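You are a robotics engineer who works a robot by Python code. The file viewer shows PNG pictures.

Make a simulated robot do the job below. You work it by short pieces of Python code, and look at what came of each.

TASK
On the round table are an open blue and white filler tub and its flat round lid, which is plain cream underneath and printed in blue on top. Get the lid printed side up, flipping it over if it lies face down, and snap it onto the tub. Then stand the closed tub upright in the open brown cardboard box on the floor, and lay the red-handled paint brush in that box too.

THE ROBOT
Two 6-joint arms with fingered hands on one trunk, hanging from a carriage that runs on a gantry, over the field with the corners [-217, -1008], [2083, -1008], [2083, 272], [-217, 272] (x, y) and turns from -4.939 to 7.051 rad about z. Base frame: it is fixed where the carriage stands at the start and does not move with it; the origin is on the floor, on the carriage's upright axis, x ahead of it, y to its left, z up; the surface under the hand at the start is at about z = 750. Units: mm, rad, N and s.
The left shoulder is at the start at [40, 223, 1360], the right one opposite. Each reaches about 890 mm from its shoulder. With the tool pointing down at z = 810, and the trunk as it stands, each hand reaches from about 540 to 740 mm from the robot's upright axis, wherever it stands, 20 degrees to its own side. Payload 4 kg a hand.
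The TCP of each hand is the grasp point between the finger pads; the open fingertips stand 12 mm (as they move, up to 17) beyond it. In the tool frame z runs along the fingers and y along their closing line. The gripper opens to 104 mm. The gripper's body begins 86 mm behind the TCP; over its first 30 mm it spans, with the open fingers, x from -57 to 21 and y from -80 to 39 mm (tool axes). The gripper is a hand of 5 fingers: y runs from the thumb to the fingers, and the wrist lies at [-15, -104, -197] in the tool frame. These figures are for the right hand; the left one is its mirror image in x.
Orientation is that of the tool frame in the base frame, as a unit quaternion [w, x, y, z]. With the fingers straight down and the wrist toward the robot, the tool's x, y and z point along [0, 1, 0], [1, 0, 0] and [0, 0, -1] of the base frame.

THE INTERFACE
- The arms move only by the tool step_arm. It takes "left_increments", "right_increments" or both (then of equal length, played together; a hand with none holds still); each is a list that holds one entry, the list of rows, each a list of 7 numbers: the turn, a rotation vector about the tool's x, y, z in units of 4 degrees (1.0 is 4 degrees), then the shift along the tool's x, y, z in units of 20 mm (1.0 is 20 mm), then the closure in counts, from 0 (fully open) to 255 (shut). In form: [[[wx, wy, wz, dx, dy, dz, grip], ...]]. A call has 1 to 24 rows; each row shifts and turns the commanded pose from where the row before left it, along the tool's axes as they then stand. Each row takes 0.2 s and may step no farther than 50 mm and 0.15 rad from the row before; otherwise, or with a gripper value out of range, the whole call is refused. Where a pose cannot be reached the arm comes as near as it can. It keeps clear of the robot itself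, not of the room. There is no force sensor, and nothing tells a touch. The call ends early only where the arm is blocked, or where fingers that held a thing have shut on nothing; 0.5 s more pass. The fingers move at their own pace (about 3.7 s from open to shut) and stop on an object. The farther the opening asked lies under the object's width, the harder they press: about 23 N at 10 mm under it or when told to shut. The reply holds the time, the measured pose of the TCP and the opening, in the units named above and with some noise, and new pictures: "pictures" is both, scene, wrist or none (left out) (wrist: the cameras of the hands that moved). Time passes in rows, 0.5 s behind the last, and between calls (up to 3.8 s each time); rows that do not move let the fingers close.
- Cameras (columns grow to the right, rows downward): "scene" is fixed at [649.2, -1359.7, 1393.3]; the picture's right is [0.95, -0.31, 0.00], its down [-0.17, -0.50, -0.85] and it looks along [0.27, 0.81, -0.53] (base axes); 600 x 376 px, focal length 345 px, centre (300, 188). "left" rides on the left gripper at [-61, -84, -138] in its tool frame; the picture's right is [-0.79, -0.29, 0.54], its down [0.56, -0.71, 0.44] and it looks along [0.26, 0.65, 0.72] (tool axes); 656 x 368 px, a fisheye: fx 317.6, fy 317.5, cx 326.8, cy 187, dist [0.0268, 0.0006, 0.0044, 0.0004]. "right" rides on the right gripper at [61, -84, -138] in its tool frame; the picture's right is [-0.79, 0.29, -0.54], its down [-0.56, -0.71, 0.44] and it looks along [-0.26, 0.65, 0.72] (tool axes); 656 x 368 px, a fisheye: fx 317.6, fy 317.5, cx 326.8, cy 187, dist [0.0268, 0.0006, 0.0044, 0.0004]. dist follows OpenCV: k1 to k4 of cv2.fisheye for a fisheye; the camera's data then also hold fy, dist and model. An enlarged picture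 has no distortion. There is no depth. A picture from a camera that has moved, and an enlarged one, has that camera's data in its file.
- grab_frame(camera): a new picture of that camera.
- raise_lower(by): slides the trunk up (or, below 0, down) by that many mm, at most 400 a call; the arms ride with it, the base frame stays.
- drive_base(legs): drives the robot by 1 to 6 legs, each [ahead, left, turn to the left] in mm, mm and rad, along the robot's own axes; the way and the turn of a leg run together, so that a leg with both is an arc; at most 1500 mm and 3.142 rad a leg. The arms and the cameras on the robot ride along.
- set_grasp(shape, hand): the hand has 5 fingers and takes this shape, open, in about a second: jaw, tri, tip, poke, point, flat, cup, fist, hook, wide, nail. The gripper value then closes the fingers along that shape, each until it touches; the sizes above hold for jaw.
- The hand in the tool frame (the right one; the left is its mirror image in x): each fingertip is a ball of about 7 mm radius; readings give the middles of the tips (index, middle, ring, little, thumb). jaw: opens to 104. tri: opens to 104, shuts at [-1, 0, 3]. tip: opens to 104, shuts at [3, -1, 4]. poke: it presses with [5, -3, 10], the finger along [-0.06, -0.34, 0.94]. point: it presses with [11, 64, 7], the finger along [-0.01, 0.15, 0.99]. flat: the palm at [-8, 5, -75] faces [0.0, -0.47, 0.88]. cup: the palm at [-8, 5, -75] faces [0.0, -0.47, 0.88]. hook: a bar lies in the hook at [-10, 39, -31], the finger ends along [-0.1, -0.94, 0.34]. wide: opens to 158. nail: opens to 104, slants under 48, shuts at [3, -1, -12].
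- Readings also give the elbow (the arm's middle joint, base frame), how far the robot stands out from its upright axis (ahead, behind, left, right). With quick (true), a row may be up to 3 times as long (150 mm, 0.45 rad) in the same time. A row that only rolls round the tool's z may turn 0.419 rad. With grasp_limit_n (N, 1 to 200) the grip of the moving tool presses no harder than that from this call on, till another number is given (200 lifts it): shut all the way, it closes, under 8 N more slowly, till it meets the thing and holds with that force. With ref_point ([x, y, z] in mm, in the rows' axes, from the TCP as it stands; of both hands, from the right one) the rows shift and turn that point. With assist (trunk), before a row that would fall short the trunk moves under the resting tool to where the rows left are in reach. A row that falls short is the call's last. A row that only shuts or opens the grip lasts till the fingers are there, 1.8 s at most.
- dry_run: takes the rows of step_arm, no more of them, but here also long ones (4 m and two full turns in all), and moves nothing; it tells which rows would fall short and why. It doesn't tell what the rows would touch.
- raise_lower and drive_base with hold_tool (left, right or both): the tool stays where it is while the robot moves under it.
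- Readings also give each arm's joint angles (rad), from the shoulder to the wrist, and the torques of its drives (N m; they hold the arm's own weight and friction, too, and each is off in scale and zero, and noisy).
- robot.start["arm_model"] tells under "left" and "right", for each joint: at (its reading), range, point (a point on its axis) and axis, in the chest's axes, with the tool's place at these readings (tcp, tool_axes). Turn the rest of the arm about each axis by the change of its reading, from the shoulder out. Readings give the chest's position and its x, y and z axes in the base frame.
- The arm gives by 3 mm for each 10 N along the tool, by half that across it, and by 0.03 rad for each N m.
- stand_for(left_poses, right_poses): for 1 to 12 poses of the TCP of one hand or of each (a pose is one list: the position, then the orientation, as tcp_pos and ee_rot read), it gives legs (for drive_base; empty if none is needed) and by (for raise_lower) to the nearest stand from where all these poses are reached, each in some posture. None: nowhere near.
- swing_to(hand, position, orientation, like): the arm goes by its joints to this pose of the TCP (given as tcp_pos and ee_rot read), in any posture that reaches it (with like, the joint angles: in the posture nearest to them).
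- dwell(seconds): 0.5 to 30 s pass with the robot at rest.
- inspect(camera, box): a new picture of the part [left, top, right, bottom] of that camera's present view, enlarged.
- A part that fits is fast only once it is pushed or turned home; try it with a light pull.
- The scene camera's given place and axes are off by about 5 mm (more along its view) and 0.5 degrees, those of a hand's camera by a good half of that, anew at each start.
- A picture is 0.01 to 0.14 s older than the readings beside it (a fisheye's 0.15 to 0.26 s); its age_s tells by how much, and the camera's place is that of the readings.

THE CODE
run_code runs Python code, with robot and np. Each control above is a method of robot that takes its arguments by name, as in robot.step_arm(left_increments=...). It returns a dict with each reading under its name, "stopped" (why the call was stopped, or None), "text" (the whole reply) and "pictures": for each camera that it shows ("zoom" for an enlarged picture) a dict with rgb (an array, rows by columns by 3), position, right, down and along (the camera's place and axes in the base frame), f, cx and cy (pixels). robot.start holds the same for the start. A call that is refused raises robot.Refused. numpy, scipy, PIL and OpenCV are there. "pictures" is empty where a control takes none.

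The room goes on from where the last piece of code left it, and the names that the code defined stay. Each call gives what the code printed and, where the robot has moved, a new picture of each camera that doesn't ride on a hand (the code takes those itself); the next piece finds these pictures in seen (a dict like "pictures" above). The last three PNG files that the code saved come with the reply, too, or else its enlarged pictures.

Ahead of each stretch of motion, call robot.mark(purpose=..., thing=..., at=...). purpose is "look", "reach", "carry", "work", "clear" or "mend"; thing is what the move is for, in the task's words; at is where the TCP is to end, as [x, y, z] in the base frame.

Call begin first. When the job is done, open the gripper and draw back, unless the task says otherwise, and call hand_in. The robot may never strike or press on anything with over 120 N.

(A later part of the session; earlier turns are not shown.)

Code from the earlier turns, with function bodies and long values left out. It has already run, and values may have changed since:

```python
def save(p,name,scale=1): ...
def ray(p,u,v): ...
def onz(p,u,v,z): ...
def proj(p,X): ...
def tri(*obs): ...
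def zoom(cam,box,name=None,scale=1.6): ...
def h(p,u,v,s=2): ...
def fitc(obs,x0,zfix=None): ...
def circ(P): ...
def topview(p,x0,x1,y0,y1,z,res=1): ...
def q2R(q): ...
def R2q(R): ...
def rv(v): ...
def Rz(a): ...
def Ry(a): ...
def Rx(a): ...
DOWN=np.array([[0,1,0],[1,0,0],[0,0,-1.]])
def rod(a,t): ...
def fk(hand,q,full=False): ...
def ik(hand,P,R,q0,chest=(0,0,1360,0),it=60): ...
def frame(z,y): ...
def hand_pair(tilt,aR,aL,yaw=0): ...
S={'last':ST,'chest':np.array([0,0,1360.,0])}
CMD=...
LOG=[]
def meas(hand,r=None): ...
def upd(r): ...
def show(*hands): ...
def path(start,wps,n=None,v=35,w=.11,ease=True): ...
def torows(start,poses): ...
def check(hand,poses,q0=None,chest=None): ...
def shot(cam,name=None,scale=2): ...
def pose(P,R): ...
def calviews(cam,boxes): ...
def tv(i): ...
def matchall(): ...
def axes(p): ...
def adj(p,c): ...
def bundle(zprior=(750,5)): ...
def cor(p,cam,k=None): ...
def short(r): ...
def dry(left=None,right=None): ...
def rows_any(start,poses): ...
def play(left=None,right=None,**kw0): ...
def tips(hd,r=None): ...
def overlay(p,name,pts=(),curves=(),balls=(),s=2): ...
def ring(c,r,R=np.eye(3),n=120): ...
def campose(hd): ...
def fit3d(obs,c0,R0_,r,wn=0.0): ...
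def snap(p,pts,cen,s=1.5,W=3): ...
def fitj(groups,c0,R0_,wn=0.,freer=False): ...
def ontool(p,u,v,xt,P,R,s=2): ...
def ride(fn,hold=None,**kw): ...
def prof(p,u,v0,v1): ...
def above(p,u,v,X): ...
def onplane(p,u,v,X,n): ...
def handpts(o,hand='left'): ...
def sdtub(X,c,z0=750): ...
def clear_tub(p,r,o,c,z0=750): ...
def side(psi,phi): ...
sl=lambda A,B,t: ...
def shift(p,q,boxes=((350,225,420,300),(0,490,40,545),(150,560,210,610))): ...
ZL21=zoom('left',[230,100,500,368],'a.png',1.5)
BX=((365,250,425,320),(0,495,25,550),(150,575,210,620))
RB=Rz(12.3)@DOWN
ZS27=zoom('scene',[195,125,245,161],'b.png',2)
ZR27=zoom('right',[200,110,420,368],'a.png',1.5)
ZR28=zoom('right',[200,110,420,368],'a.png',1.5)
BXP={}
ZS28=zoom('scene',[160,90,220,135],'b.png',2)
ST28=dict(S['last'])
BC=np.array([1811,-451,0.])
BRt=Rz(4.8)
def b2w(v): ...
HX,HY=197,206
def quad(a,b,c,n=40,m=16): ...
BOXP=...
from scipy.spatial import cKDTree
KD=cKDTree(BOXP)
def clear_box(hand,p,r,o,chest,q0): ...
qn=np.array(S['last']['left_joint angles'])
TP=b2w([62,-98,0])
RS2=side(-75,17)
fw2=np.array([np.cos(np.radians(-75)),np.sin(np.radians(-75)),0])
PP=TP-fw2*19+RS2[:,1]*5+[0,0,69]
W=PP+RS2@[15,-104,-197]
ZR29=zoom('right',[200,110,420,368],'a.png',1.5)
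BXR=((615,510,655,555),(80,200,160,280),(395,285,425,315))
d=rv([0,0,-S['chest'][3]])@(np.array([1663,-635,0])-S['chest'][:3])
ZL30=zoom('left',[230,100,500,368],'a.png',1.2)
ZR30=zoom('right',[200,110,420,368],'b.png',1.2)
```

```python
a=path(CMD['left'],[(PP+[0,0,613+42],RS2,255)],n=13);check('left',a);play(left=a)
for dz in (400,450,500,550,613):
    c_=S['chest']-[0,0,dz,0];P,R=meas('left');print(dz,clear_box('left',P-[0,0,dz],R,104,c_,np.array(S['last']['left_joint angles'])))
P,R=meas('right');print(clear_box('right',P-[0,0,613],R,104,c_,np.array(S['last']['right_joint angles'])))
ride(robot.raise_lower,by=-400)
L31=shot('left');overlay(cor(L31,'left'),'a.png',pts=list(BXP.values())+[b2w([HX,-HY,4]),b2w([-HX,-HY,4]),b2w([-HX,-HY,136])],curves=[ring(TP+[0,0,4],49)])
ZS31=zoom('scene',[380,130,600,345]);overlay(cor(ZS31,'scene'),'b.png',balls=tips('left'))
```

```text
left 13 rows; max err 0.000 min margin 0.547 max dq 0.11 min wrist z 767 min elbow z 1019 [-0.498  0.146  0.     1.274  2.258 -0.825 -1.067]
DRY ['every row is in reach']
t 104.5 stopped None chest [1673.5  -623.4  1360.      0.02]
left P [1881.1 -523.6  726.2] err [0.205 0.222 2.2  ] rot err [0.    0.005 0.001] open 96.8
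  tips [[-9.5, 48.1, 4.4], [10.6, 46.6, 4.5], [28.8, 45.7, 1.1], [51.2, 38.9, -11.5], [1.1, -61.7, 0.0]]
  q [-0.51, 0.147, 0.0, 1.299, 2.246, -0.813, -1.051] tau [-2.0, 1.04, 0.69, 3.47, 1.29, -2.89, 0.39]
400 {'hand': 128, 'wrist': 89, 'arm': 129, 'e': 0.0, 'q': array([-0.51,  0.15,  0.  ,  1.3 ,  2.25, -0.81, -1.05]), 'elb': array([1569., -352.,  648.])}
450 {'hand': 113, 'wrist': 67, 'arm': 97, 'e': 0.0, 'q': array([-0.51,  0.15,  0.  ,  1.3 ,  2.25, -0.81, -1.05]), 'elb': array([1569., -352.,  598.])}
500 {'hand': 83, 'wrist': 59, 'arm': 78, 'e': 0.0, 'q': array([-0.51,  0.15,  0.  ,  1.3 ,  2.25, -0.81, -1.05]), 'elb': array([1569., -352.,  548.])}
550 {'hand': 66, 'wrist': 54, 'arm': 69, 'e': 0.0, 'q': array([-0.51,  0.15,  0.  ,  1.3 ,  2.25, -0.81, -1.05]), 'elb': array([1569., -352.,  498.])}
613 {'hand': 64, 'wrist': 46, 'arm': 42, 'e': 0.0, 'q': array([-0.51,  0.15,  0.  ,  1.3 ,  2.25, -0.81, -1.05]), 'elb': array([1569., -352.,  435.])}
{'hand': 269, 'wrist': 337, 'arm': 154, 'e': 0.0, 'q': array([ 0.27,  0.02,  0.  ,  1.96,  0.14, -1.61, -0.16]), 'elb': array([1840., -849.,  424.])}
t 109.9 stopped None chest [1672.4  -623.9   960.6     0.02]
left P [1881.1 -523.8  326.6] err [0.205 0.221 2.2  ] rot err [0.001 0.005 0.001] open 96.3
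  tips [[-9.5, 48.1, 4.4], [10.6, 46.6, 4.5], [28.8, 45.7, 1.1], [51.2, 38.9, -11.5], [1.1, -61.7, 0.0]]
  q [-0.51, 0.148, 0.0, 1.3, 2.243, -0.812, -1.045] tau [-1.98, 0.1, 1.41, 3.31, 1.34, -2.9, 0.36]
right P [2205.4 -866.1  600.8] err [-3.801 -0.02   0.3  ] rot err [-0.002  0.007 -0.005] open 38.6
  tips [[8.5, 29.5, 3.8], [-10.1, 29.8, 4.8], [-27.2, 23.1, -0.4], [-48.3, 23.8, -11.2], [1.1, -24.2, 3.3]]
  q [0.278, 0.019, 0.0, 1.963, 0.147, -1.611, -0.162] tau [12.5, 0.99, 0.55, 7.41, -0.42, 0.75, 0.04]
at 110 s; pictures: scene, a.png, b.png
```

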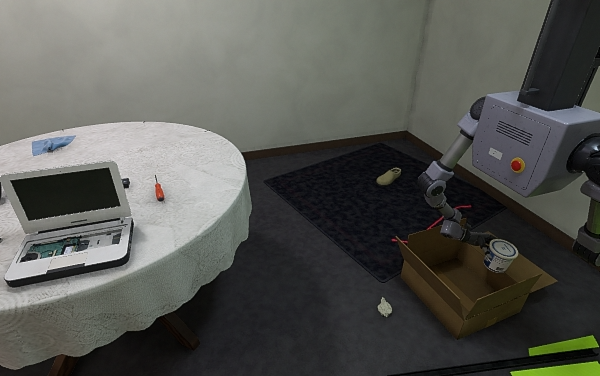

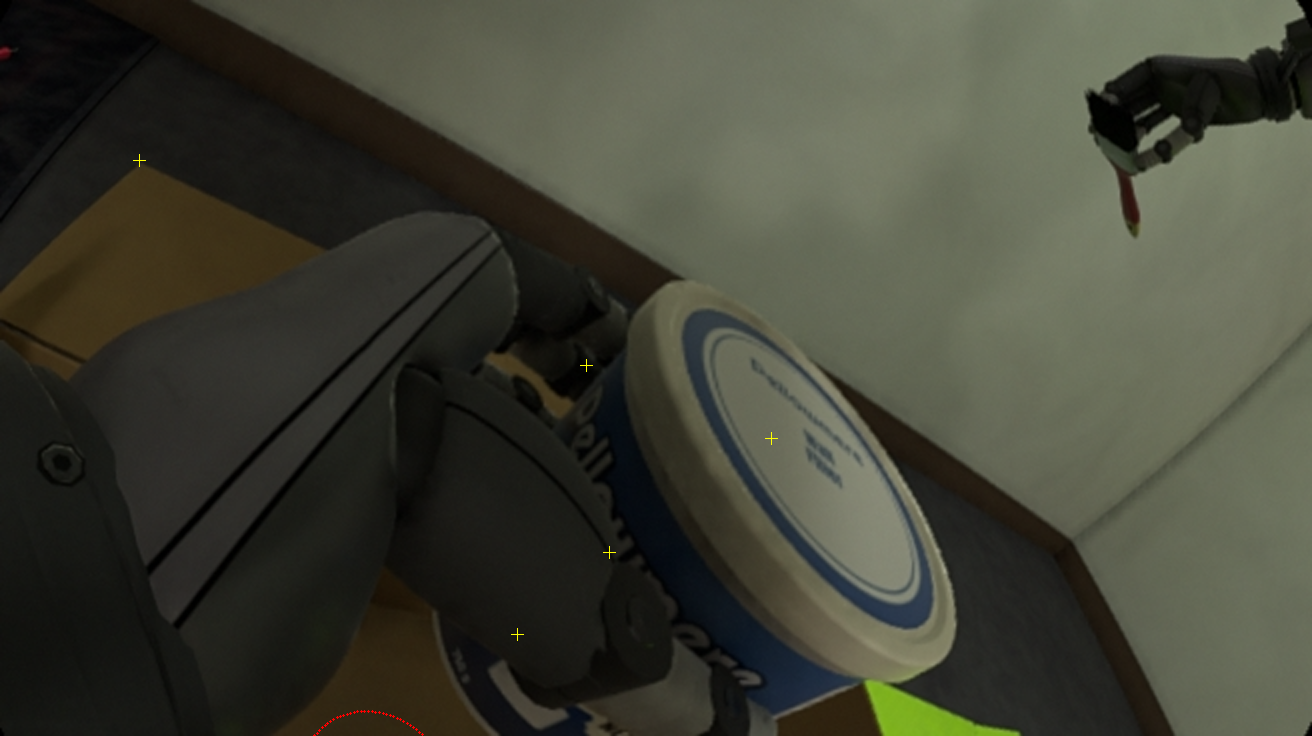

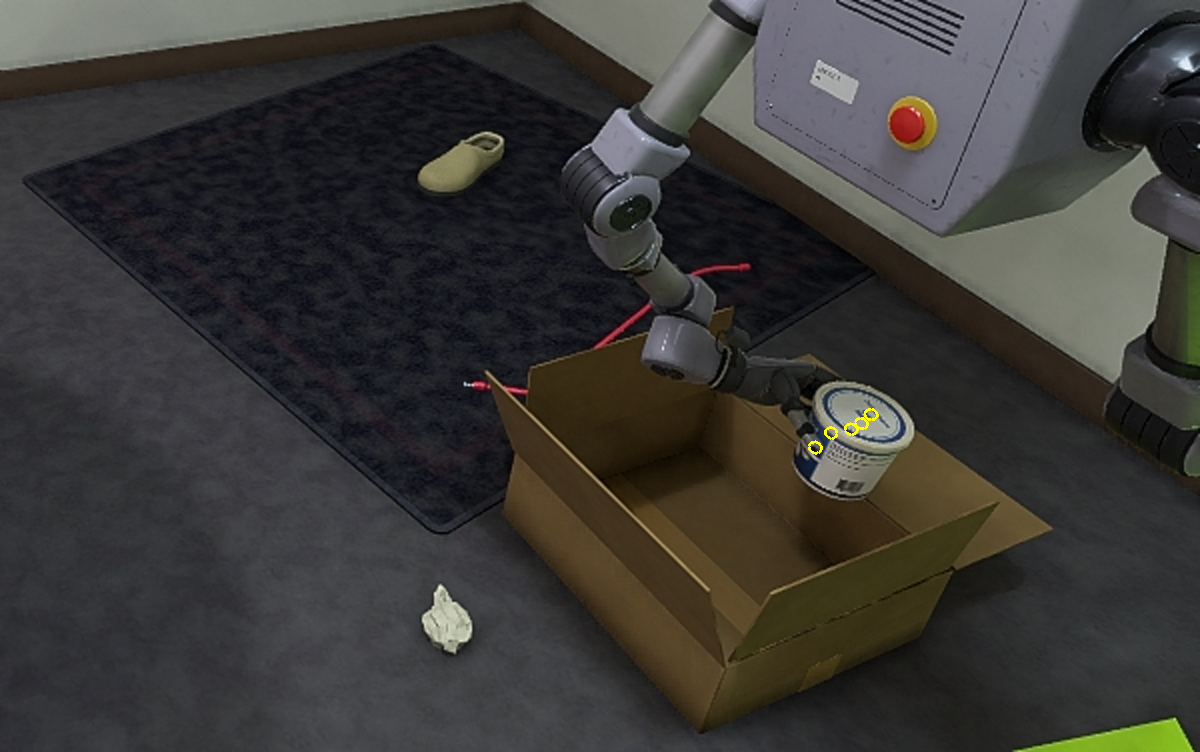

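```python
def line(a,b,n=40): return np.linspace(b2w(a),b2w(b),n)
E=np.vstack([line((-HX,-HY-13,281),(HX,-HY-13,281)),line((HX,-HY,138),(HX,HY,138)),line((HX-4,-HY+4,4),(HX-4,HY-4,4)),line((-HX,-HY+4,4),(HX,-HY+4,4)),line((-HX,-HY,136),(HX,-HY,136))])
Zc=zoom('left',[120,230,500,368]);Zc={**Zc,'rgb':np.clip(Zc['rgb']*1.8,0,255)};overlay(cor(Zc,'left'),'a.png',curves=[E,ring(TP+[0,0,4],49)])
Zd=zoom('scene',[460,215,535,285]);overlay(cor(Zd,'scene'),'b.png',balls=tips('left'),pts=[cor(Zc,'left')['position']])
```

```text
at 110 s; pictures: a.png, b.png
```

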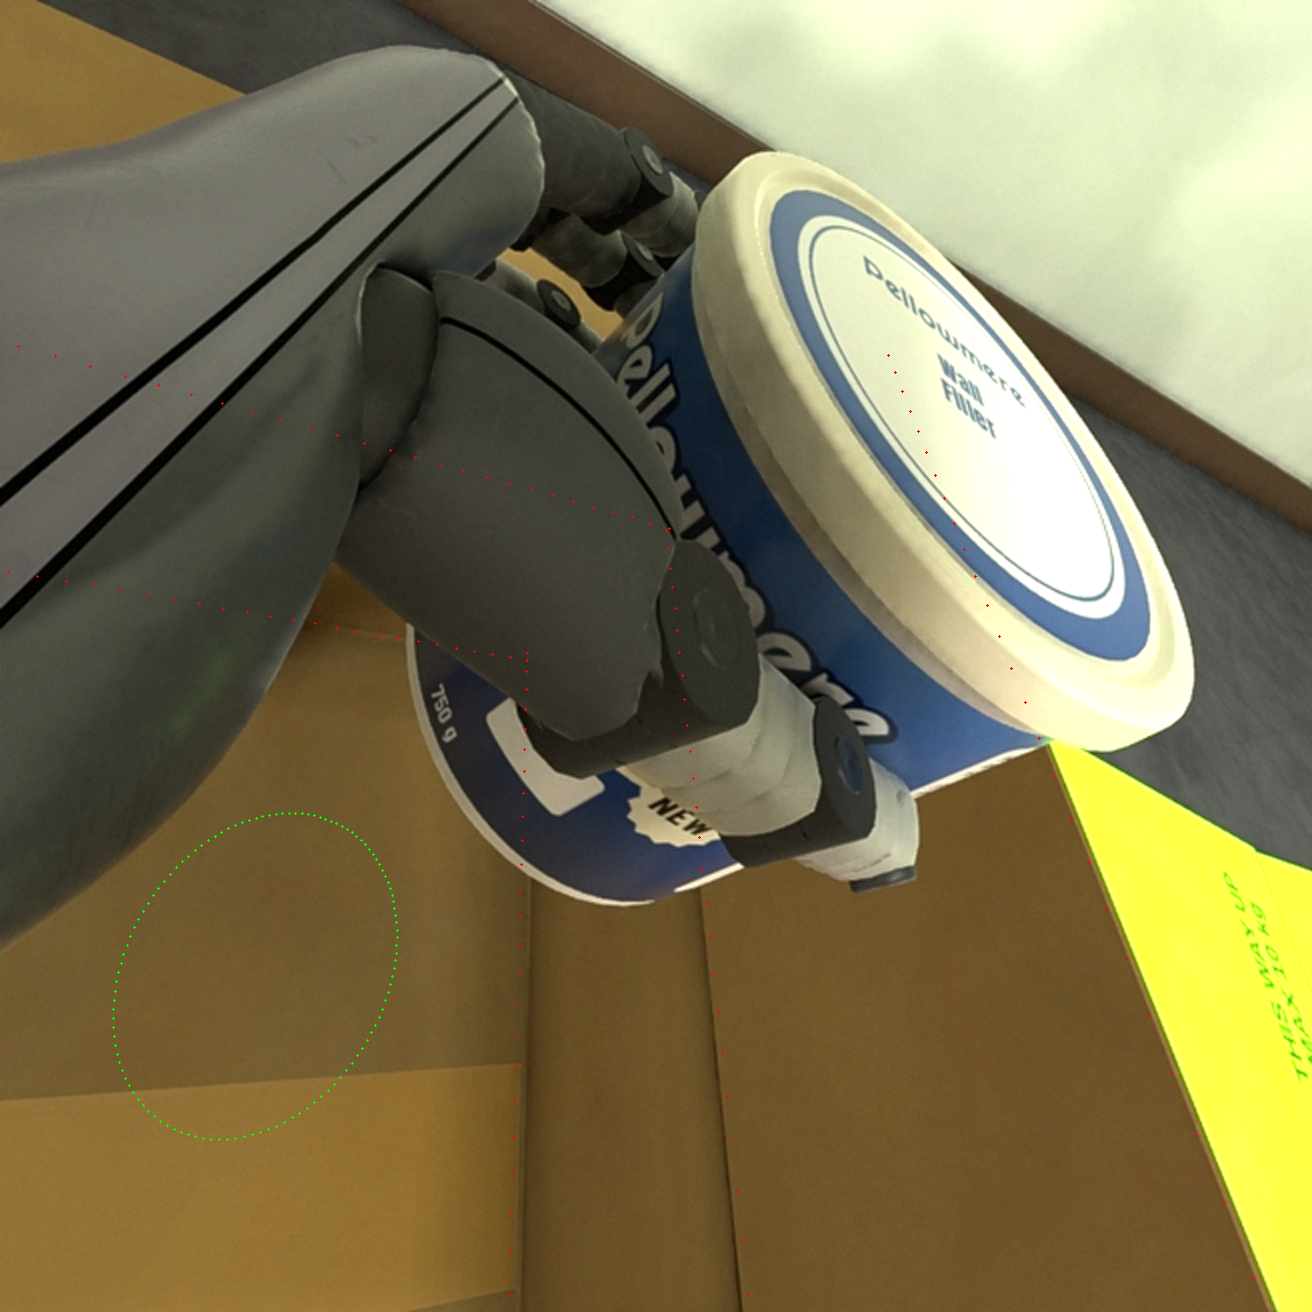

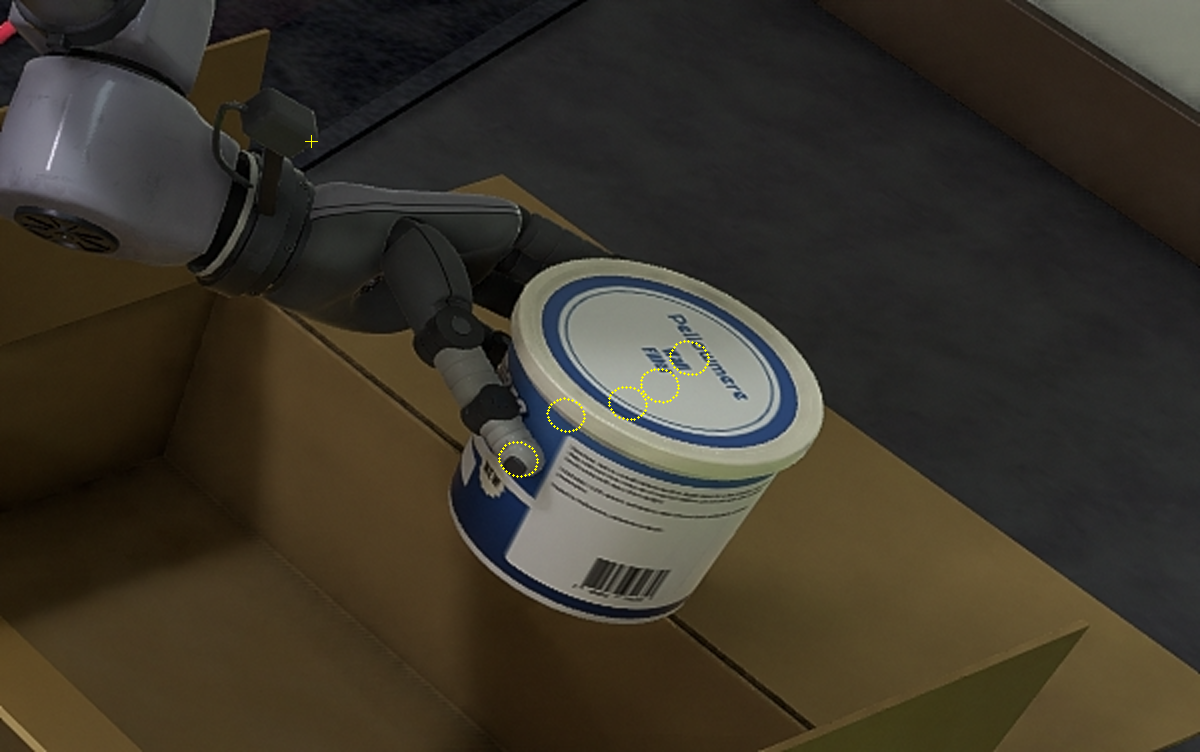

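```python
pL=cor(Zc,'left');pS=cor(Zd,'scene')
gL=snap(pL,[(790,155),(870,195),(960,272),(1060,385),(1130,490),(1180,600)],np.array([940,450]),2)
gL2=[h(pL,*q) for q in [(693,280),(708,345),(745,425),(850,585),(950,690),(1030,737),(1100,751)]]
gLb=[h(pL,*q) for q in [(407,660),(428,760),(480,840),(550,888),(620,906)]]
gS=snap(pS,[(540,272),(600,258),(680,271),(750,305),(800,350)],np.array([667,365]),2)
gS2=[h(pS,*q) for q in [(530,376),(590,428),(660,461),(740,474)]]
gSb=snap(pS,[(450,510),(490,568),(550,606),(620,623)],np.array([580,530]),2)
P,R=meas('left');c31,R31,e=fitj([(gL,57.6,7.2,.6),(gL2,58,0,.6),(gLb,49,-101,.6),(gS,57.6,7.2,.6),(gS2,58,0,.6),(gSb,49,-101,.6)],P+fw2*22+[0,0,36],np.eye(3),wn=0.1)
print(c31-P,R31[:,2],e,np.degrees(np.arccos(R31[2,2])));bc=c31-102.5*R31[:,2];print('bottom centre',bc-P,'lowest',ring(bc,48,R31)[:,2].min()-P[2])
print(S['last']['trunk travel left (down, up)'])
ride(robot.raise_lower,by=-212)
ZS32=zoom('scene',[380,170,600,345],'b.png',2)
```

```text
[ -2.757 -17.295  34.876] [ 0.016 -0.076  0.997] (1.14350791049443, np.float64(7.365015954964953e-06)) 4.437985599838206
bottom centre [ -4.437  -9.543 -67.317] lowest -71.03101143826649
[-213.0, 587.0]
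t 113.1 stopped None chest [1673.   -623.9   747.3     0.02]
left P [1881.9 -524.   114.6] err [0.205 0.221 2.2  ] rot err [0.001 0.005 0.001] open 96.5
  tips [[-9.5, 48.1, 4.4], [10.6, 46.6, 4.5], [28.8, 45.7, 1.1], [51.2, 38.9, -11.5], [1.1, -61.7, 0.0]]
  q [-0.508, 0.148, 0.0, 1.299, 2.243, -0.813, -1.047] tau [-2.53, 0.62, 1.42, 3.46, 1.34, -2.9, 0.26]
right P [2205.3 -865.8  388.4] err [-3.801 -0.031  0.3  ] rot err [-0.002  0.007 -0.005] open 38.6
  tips [[8.5, 30.8, 4.2], [-10.1, 30.4, 3.2], [-27.2, 23.1, -0.4], [-48.3, 23.8, -11.2], [0.2, -23.9, 2.8]]
  q [0.276, 0.017, 0.0, 1.963, 0.147, -1.611, -0.162] tau [12.89, 1.14, 0.24, 6.53, -0.54, 0.68, -0.06]
at 113 s; pictures: scene, b.png
```

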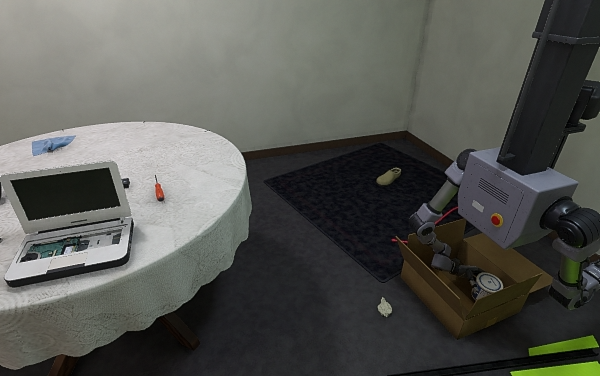

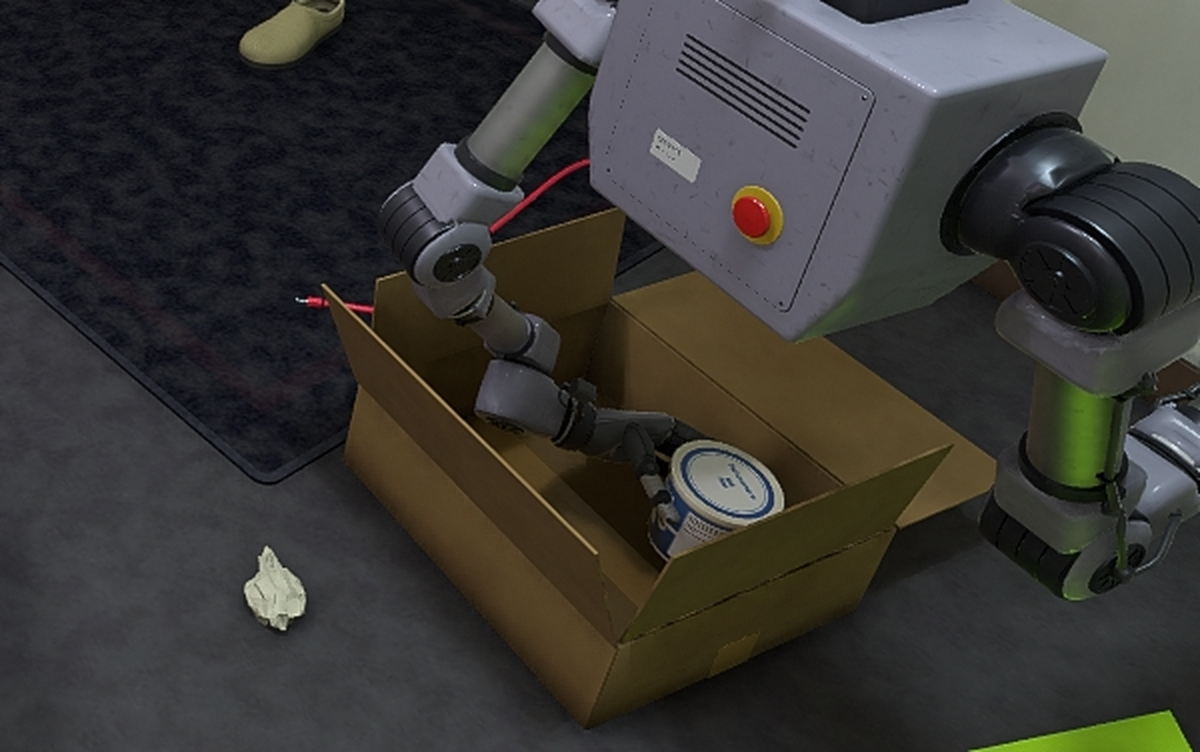

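```python
RS3=side(-75,14);PD=np.r_[CMD['left'][0][:2],68.5]
a=path(CMD['left'],[(PD+[0,0,10],RS3,255)],n=4)+[(PD+[0,0,d],RS3,255) for d in (6,3,0,0)];check('left',a)
print(clear_box('left',PD,RS3,135,S['chest'],np.array(S['last']['left_joint angles'])))
play(left=a)
ZL33=zoom('left',[230,100,500,368]);print(shift(ZL21,ZL33,BX))
Zc=zoom('left',[180,150,500,368]);Zc={**Zc,'rgb':np.clip(Zc['rgb']*1.8,0,255)};save(Zc,'a.png',1.5)
ZS33=zoom('scene',[440,250,520,315],'b.png',2)
```

```text
left 8 rows; max err 0.000 min margin 0.478 max dq 0.13 min wrist z 102 min elbow z 411 [-0.272  0.134  0.     0.781  2.384 -1.064 -1.274]
{'hand': 49, 'wrist': 43, 'arm': 43, 'e': 0.0, 'q': array([-0.27,  0.13,  0.  ,  0.78,  2.38, -1.06, -1.27]), 'elb': array([1645., -356.,  411.])}
DRY ['every row is in reach']
t 115.2 stopped None chest [1672.8  -623.5   747.3     0.02]
left P [1882.6 -523.6   72.1] err [0.905 0.621 3.6  ] rot err [0.005 0.004 0.   ] open 95.9
  tips [[-9.5, 48.1, 4.4], [10.6, 46.6, 4.5], [29.8, 45.4, 1.2], [51.2, 38.9, -11.5], [0.8, -61.8, 0.1]]
  q [-0.293, 0.134, 0.0, 0.826, 2.375, -1.038, -1.253] tau [-1.52, 0.28, 1.14, 1.63, 0.66, -2.55, 0.24]
[(1, -4, 0.78), (10, 7, 0.92), (9, 3, 0.85)]
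at 115 s; pictures: scene, a.png, b.png
```

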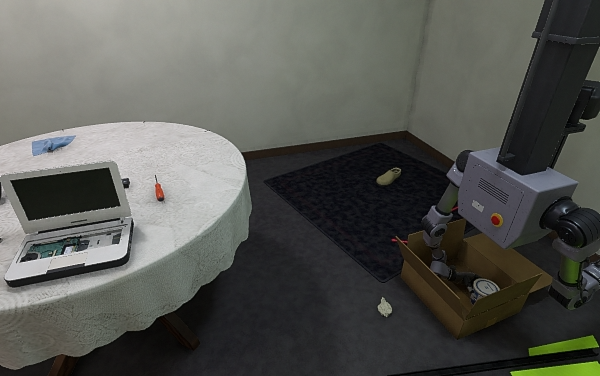

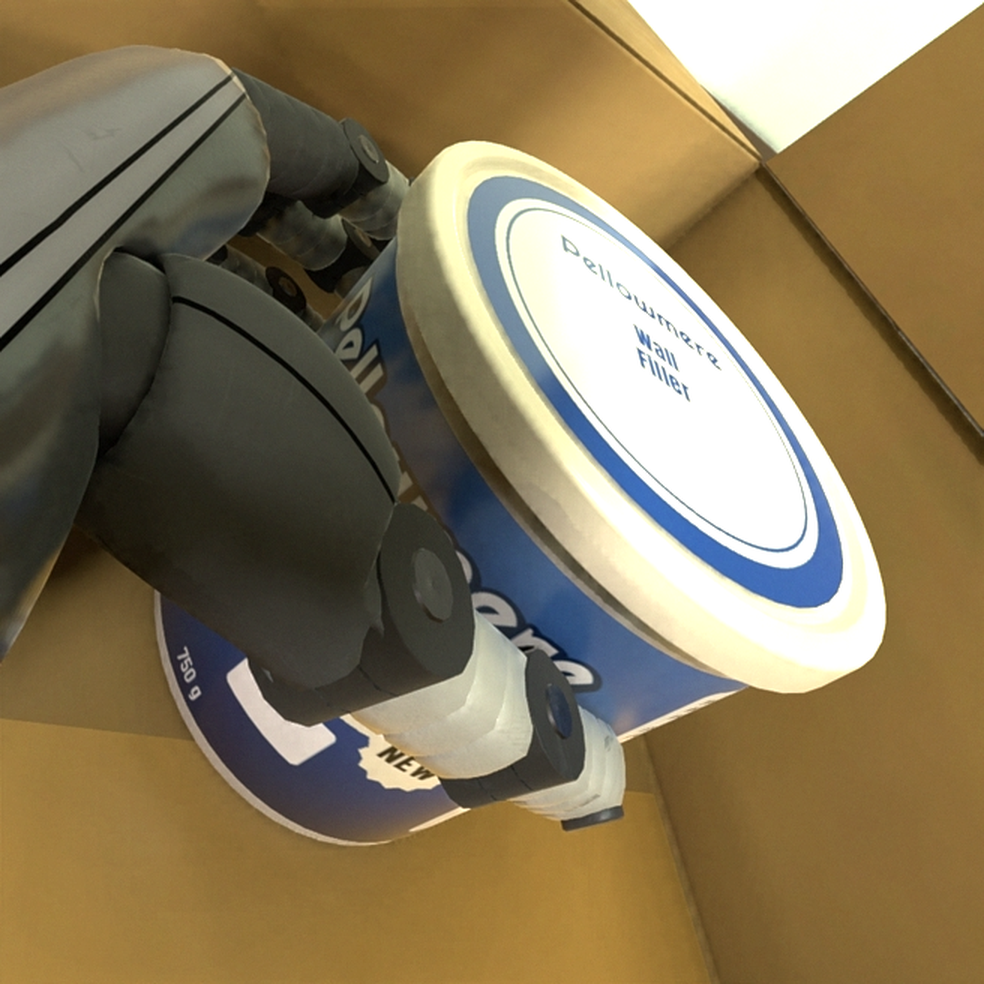

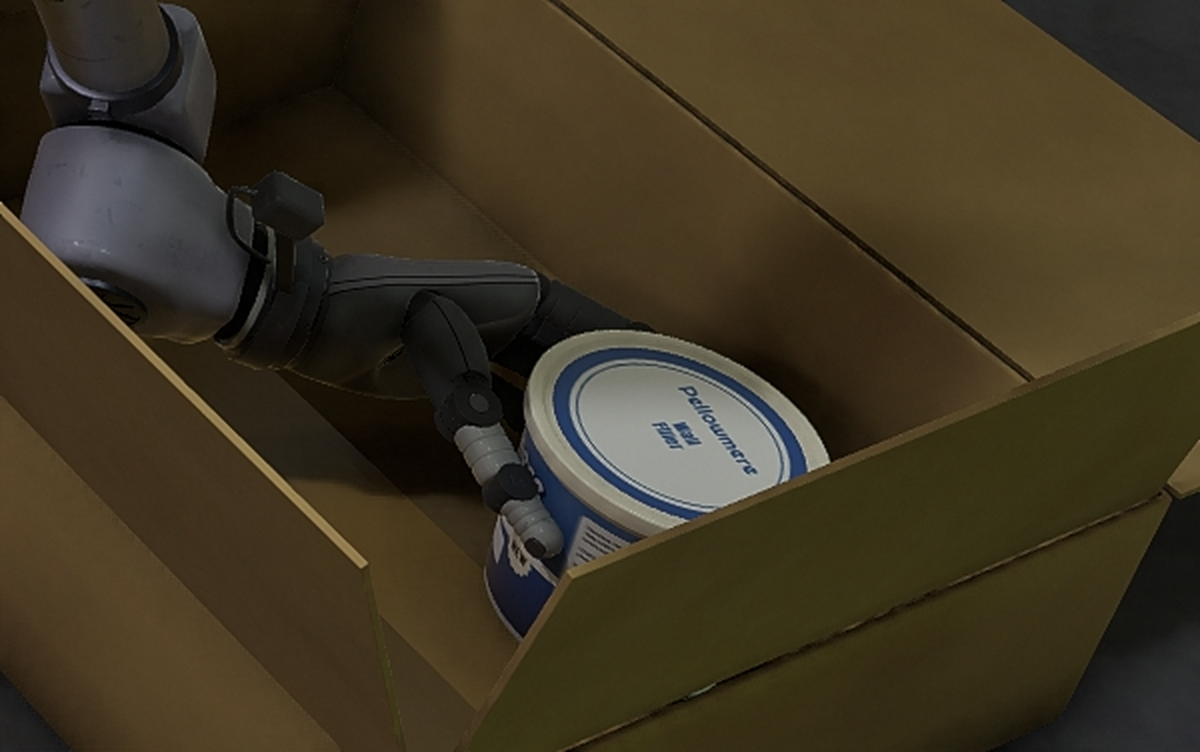

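```python
play(left=[(PD+[0,0,-3],RS3,255)])
P,R=meas('left');TB=P+fw2*16.5-RS3[:,1]*7;TB[2]=4;print(TB,BRt.T@(TB-BC))
P0=CMD['left'][0]
REST=np.array([S['chest'][0]+480,S['chest'][1]+150,395])
w=path((P0,RS3,20),[(P0-fw2*14+[0,0,35],side(-75,17),20),(P0-fw2*16+[12,0,125],side(-75,22),20),(REST,side(-70,25),20)])
q=np.array(S['last']['left_joint angles']);ok=True
for p,r,g in [(P0,RS3,20)]+w:
    cb=clear_box('left',p,r,146,S['chest'],q);q=cb['q'];ct=clear_tub(p+[0,0,2],r,146,TB,4);print(np.round(p),cb['hand'],cb['wrist'],cb['arm'],cb['e'],ct)
    ok&=min(cb['hand'],cb['wrist'],cb['arm'])>20 and ct[0]>3
print(ok);dry(left=w)
```

```text
DRY ['every row is in reach']
t 115.9 stopped None chest [1672.9  -623.5   747.4     0.02]
left P [1882.3 -523.5   70.3] err [0.605 0.721 4.8  ] rot err [0.002 0.    0.001] open 95.5
  tips [[-9.5, 48.1, 4.4], [10.6, 46.6, 4.5], [29.8, 45.4, 1.2], [51.2, 38.9, -11.5], [-1.3, -61.9, -0.1]]
  q [-0.281, 0.134, 0.0, 0.801, 2.381, -1.054, -1.265] tau [-2.13, 2.11, 1.28, 0.87, 0.22, -0.46, -0.03]
[1879.809 -541.25     4.   ] [ 61.016 -95.691   4.   ]
[1882. -524.   66.] 45 43 43 0.0 (8.8, 2, 7)
[1879. -516.   81.] 46 36 40 0.0 (12.1, 2, 24)
[1878. -510.  112.] 47 33 42 0.0 (14.5, 2, 57)
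[1882. -510.  147.] 44 40 38 0.0 (37.2, 3, 94)
[1887. -509.  180.] 42 46 44 0.0 (60.2, 11, 128)
[1894. -508.  207.] 50 50 53 0.0 (80.1, 13, 156)
[1906. -506.  232.] 58 53 62 0.0 (103.3, 13, 182)
[1921. -504.  257.] 73 59 70 0.0 (129.5, 13, 207)
[1940. -502.  281.] 93 69 77 0.0 (157.7, 13, 231)
[1963. -499.  304.] 117 82 82 0.0 (187.5, 13, 254)
[1990. -495.  325.] 138 96 68 0.0 (209.5, 3, 275)
[2021. -491.  344.] 149 110 55 0.0 (229.2, 3, 295)
[2054. -486.  361.] 161 124 51 0.0 (250.4, 3, 313)
[2091. -482.  377.] 171 137 62 0.0 (273.8, 3, 328)
[2132. -476.  390.] 181 148 89 0.0 (299.7, 3, 341)
[2153. -474.  395.] 187 153 107 0.0 (313.6, 3, 347)
True
DRY ['every row is in reach']
at 116 s; pictures: scene
```

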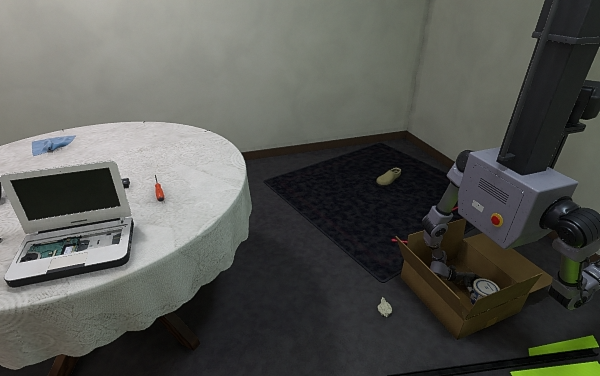

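```python
robot.mark(purpose='clear',thing='tub',at=[float(x) for x in REST])
play(left=[(P0,RS3,20)]+w)
ZS34=zoom('scene',[380,200,580,345],'b.png',2);ZR34=zoom('right',[200,110,420,368],'a.png',1.2)
qr=np.array(S['last']['right_joint angles']);ql=np.array(S['last']['left_joint angles'])
for yaw,bp,base in [(65,(-40,95),(1620,-200)),(65,(-40,95),(1570,-200)),(55,(-25,95),(1600,-200)),(75,(-45,95),(1600,-220))]:
    RD=Rz(yaw)@DOWN@Ry(-7);PB=b2w([*bp,17]);c_=(base[0],base[1],747.3,.02)
    print(yaw,base,[clear_box('right',PB+[0,0,dz],RD,104,c_,qr) for dz in (0,120)],'handle tip',BRt.T@(PB+RD@[-160,0,33]-BC),'bristles',BRt.T@(PB+RD@[62,0,-7]-BC))
```

```text
DRY ['every row is in reach']
t 121.5 stopped None chest [1672.7  -624.3   747.3     0.02]
left P [2151.6 -472.5  397.3] err [-1.3  1.   2.3] rot err [-0.003  0.003 -0.001] open 146.4
  tips [[-13.5, 78.4, -10.9], [9.8, 80.0, -11.0], [33.0, 78.3, -12.3], [58.7, 73.3, -34.0], [-0.5, -81.1, -12.6]]
  q [-0.166, 0.047, 0.0, 2.154, 0.681, -0.916, 0.689] tau [5.45, 0.42, 1.26, 4.04, -0.34, 1.21, -0.1]
65 (1620, -200) [{'hand': 25, 'wrist': 57, 'arm': 4, 'e': 0.0, 'q': array([-0.61, -0.04,  0.  ,  1.6 ,  0.78, -0.75, -1.7 ]), 'elb': array([1493., -413.,  447.])}, {'hand': 44, 'wrist': 109, 'arm': 53, 'e': 0.0, 'q': array([-0.81, -0.09,  0.  ,  2.09,  0.59, -1.  , -1.49]), 'elb': array([1436., -396.,  489.])}] handle tip [101.297  14.078   3.745] bristles [-94.141 126.007  16.392]
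65 (1570, -200) [{'hand': 25, 'wrist': 57, 'arm': -12, 'e': 0.0, 'q': array([-0.5 , -0.04,  0.  ,  1.55,  0.73, -0.8 , -1.63]), 'elb': array([1477., -411.,  431.])}, {'hand': 44, 'wrist': 109, 'arm': 34, 'e': 0.0, 'q': array([-0.68, -0.09,  0.  ,  2.05,  0.55, -1.07, -1.42]), 'elb': array([1422., -396.,  461.])}] handle tip [101.297  14.078   3.745] bristles [-94.141 126.007  16.392]
55 (1600, -200) [{'hand': 36, 'wrist': 58, 'arm': -2, 'e': 0.0, 'q': array([-0.56, -0.07,  0.  ,  1.57,  0.7 , -0.66, -1.52]), 'elb': array([1487., -400.,  441.])}, {'hand': 48, 'wrist': 110, 'arm': 46, 'e': 0.0, 'q': array([-0.75, -0.15,  0.  ,  2.07,  0.5 , -0.93, -1.33]), 'elb': array([1432., -376.,  478.])}] handle tip [100.099  -9.228   3.745] bristles [-72.934 134.937  16.392]
75 (1600, -220) [{'hand': 28, 'wrist': 65, 'arm': 0, 'e': 0.0, 'q': array([-0.54, -0.07,  0.  ,  1.57,  0.72, -0.89, -1.8 ]), 'elb': array([1494., -421.,  437.])}, {'hand': 41, 'wrist': 118, 'arm': 45, 'e': 0.0, 'q': array([-0.73, -0.14,  0.  ,  2.07,  0.56, -1.16, -1.62]), 'elb': array([1440., -399.,  472.])}] handle tip [108.203  39.844   3.745] bristles [-103.702  116.134   16.392]
at 122 s; pictures: scene, b.png, a.png
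```

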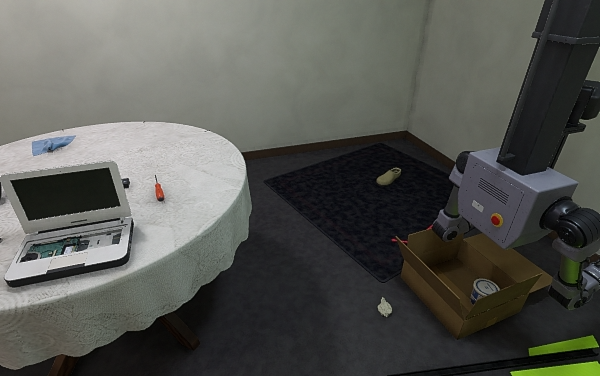

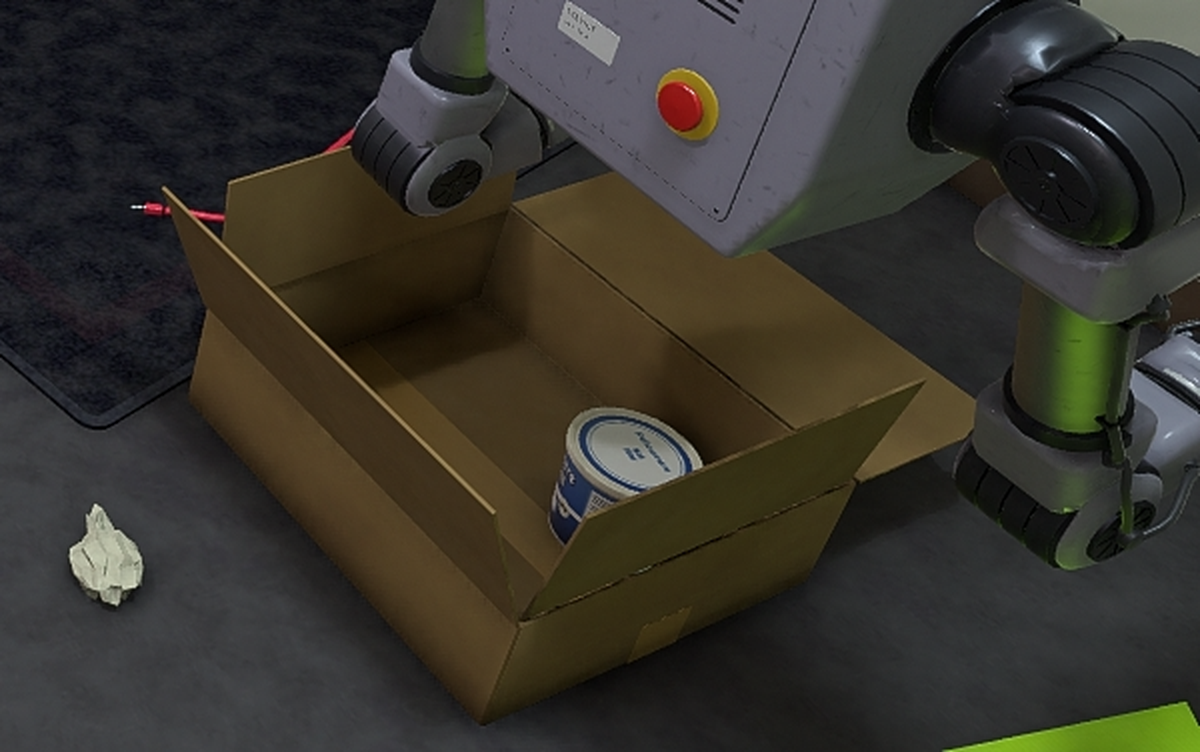

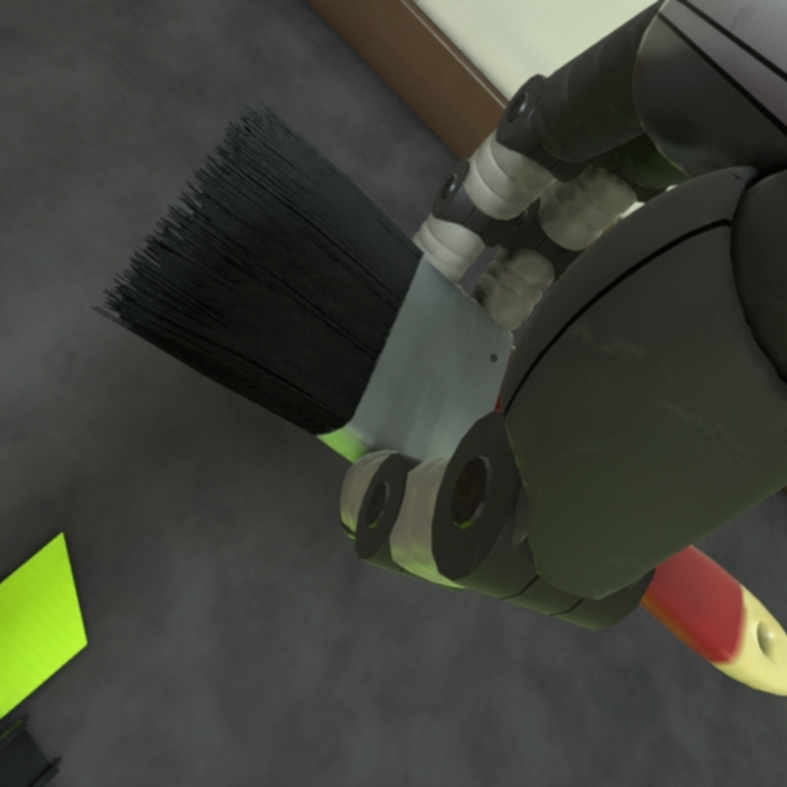

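```python
BRUSH=np.array([[x,y,4-0.185*x] for x in (-160,-110,-60,0,62) for y in ((-8,12) if x<-30 else (-24,30))])
def evalpath(w,c_,q):
    m=[]
    for p,r,g in w:
        cb=clear_box('right',p,r,104,c_,q);q=cb['q'];X=p+BRUSH@r.T
        m.append([cb['hand'],cb['wrist'],cb['arm'],KD.query(X)[0].min()-7,sdtub(X,TB,4).min()-7,clear_tub(p,r@np.diag([-1,1,1]),104,TB,4)[0],-cb['e']*1000,q[1]*100,(2.51-q[3])*100])
    return np.round(np.min(m,0)),q
def plan(yaw,bp,base,start=None):
    RD=Rz(yaw)@DOWN@Ry(-9);PB=b2w([*bp,30]);c_=np.array([base[0],base[1],747.3,.02])
    st=start or (CMD['right'][0]+np.r_[c_[:2]-S['chest'][:2],0],CMD['right'][1],205)
    return path(st,[(PB+[75,-35,265],sl(st[1],RD,.75),205),(PB+[8,-3,110],RD,205),(PB,RD,205)]),c_
for yaw,bp,base in [(60,(0,95),(1675,-200)),(60,(0,95),(1720,-190)),(60,(0,95),(1780,-190)),(70,(-5,90),(1720,-200)),(70,(-5,90),(1780,-200)),(80,(-10,85),(1720,-200)),(80,(-10,85),(1675,-200))]:
    w,c_=plan(yaw,bp,base);print(yaw,bp,base,len(w),*evalpath(w,c_,qr))
for t in np.linspace(0,1,6):
    c_=S['chest']+t*np.array([50,425,0,0]);o=np.r_[t*50,t*425,0]
    a_=clear_box('right',meas('right')[0]+o,meas('right')[1],104,c_,qr);b_=clear_box('left',meas('left')[0]+o,meas('left')[1],146,c_,ql);print([a_[k] for k in ('hand','wrist','arm')],[b_[k] for k in ('hand','wrist','arm')])
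```

```text
60 (0, 95) (1675, -200) 20 [  46.   86.   35.   37.   50.   92. -163.  -16.    0.] [-0.69 -0.07  0.    1.67  0.76 -0.67 -1.67]
60 (0, 95) (1720, -190) 21 [  46.   86.   54.   37.   50.   92. -281.  -10.    0.] [-0.78 -0.04  0.    1.68  0.87 -0.62 -1.77]
60 (0, 95) (1780, -190) 22 [  46.   86.   82.   37.   50.   92. -422.   -8.    0.] [-0.88 -0.02  0.    1.67  1.03 -0.55 -1.94]
70 (-5, 90) (1720, -200) 21 [  48.   94.   55.   30.   69.   85. -289.   -6.    0.] [-0.76 -0.02  0.    1.68  0.86 -0.73 -1.88]
70 (-5, 90) (1780, -200) 23 [  48.   94.   84.   30.   69.   85. -430.   -5.    0.] [-0.87 -0.01  0.    1.67  0.98 -0.66 -2.02]
80 (-10, 85) (1720, -200) 21 [  51.  103.   58.   27.   82.   75. -289.    0.    0.] [-0.74  0.01  0.    1.68  0.86 -0.85 -1.98]
80 (-10, 85) (1675, -200) 20 [  51.  103.   40.   27.   82.   75. -172.    0.    0.] [-0.65  0.01  0.    1.66  0.81 -0.9  -1.91]
[271, 339, 156] [188, 154, 106]
[213, 294, 98] [149, 123, 59]
[178, 266, 68] [145, 128, 50]
[178, 259, 83] [160, 168, 90]
[215, 274, 134] [178, 227, 155]
[241, 309, 171] [228, 297, 230]
at 122 s; pictures: none, as the robot has not moved
```

```python
def plan(yaw,bp,base,start=None):
    RD=Rz(yaw)@DOWN@Ry(-9);PB=b2w([*bp,30]);c_=np.array([base[0],base[1],747.3,.02])
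    st=start or (CMD['right'][0]+np.r_[c_[:2]-S['chest'][:2],0],CMD['right'][1],205)
    return path(st,[(PB+[85,-22,185],sl(st[1],RD,.8),205),(PB+[8,-3,105],RD,205),(PB,RD,205)]),c_
w,c_=plan(62,(-5,92),(1740,-190));m,q=evalpath(w,c_,qr);print(len(w),m,q)
assert m[:6].min()>25 and m[6]>-1 and m[8]>5
robot.mark(purpose='carry',thing='paint brush',at=[float(x) for x in b2w([-5,92,16])])
d=rv([0,0,-S['chest'][3]])@(np.array([1740,-190,0])-S['chest'][:3])
ride(robot.drive_base,legs=[[float(d[0]),float(d[1]),0]])
w,_=plan(62,(-5,92),S['chest'][:2],start=CMD['right']);m,q=evalpath(w,S['chest'],qr);print(len(w),m,q);dry(right=w)
```

```text
20 [48. 84. 62. 31. 50. 91. -0. -5.  3.] [-0.82 -0.01  0.    1.68  0.93 -0.61 -1.85]
Traceback (most recent call last):
  File "code71", line 7, in <module>
    assert m[:6].min()>25 and m[6]>-1 and m[8]>5
           ^^^^^^^^^^^^^^^^^^^^^^^^^^^^^^^^^^^^^
AssertionError
at 122 s; pictures: none, as the robot has not moved
```

```python
def plan(yaw,bp,base,start=None):
    RD=Rz(yaw)@DOWN@Ry(-9);PB=b2w([*bp,30]);c_=np.array([base[0],base[1],747.3,.02])
    st=start or (CMD['right'][0]+np.r_[c_[:2]-S['chest'][:2],0],CMD['right'][1],205)
    return path(st,[(PB+[270,-60,255],sl(st[1],RD,.45),205),(PB+[80,-20,175],sl(st[1],RD,.85),205),(PB+[8,-3,105],RD,205),(PB,RD,205)]),c_
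w,c_=plan(62,(-5,92),(1725,-190));m,q=evalpath(w,c_,qr);print(len(w),m,q)
assert m[:6].min()>25 and m[6]>-1 and m[8]>5
robot.mark(purpose='carry',thing='paint brush',at=[float(x) for x in b2w([-5,92,16])])
d=rv([0,0,-S['chest'][3]])@(np.array([1725,-190,0])-S['chest'][:3])
ride(robot.drive_base,legs=[[float(d[0]),float(d[1]),0]])
w,_=plan(62,(-5,92),S['chest'][:2],start=CMD['right']);m,q=evalpath(w,S['chest'],qr);print(len(w),m,q)
assert m[:6].min()>25 and m[6]>-1
play(right=w)
ZS35=zoom('scene',[380,200,580,345],'b.png',2);ZR35=zoom('right',[160,110,520,368],'a.png',1.6)
```

```text
20 [48. 84. 55. 28. 50. 91. -0. -6. 14.] [-0.79 -0.02  0.    1.68  0.9  -0.63 -1.81]
t 124.8 stopped None chest [1724.4   -196.2    748.6      0.026]
left P [2201.8  -41.6  398.6] err [-1.307  0.99   2.3  ] rot err [ 0.001  0.003 -0.001] open 146.4
  tips [[-13.5, 78.4, -10.9], [9.8, 80.0, -11.0], [33.0, 78.3, -12.3], [58.7, 73.3, -34.0], [-0.5, -81.1, -12.6]]
  q [-0.168, 0.047, 0.0, 2.155, 0.681, -0.916, 0.689] tau [6.08, 0.83, 1.15, 3.58, -0.3, 1.08, -0.04]
right P [2257.2 -435.4  389.4] err [-5.097 -0.953  0.5  ] rot err [-0.001  0.011 -0.008] open 38.4
  tips [[8.5, 30.8, 4.2], [-10.2, 29.9, 3.6], [-27.6, 22.0, 0.2], [-48.3, 23.8, -11.2], [1.2, -24.0, 2.6]]
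  q [0.276, 0.017, 0.0, 1.963, 0.145, -1.609, -0.162] tau [13.75, 0.56, 0.16, 7.45, -0.39, 0.79, -0.06]
20 [48. 84. 56. 28. 50. 91. -0. -9. 14.] [-0.79 -0.04  0.    1.67  0.89 -0.62 -1.81]
DRY ['every row is in reach']
t 129.4 stopped None chest [1724.    -195.2    749.6      0.026]
right P [1790.7 -357.1   32.4] err [-7.619  2.641  2.4  ] rot err [ 0.002  0.008 -0.006] open 38.7
  tips [[8.5, 30.8, 4.2], [-9.9, 30.3, 2.7], [-27.6, 22.0, 0.2], [-48.3, 23.8, -11.2], [1.2, -24.0, 2.6]]
  q [-0.808, -0.045, 0.0, 1.688, 0.878, -0.623, -1.805] tau [-5.53, -1.56, 0.67, 4.83, 0.04, -0.21, 0.05]
at 129 s; pictures: scene, b.png, a.png
```

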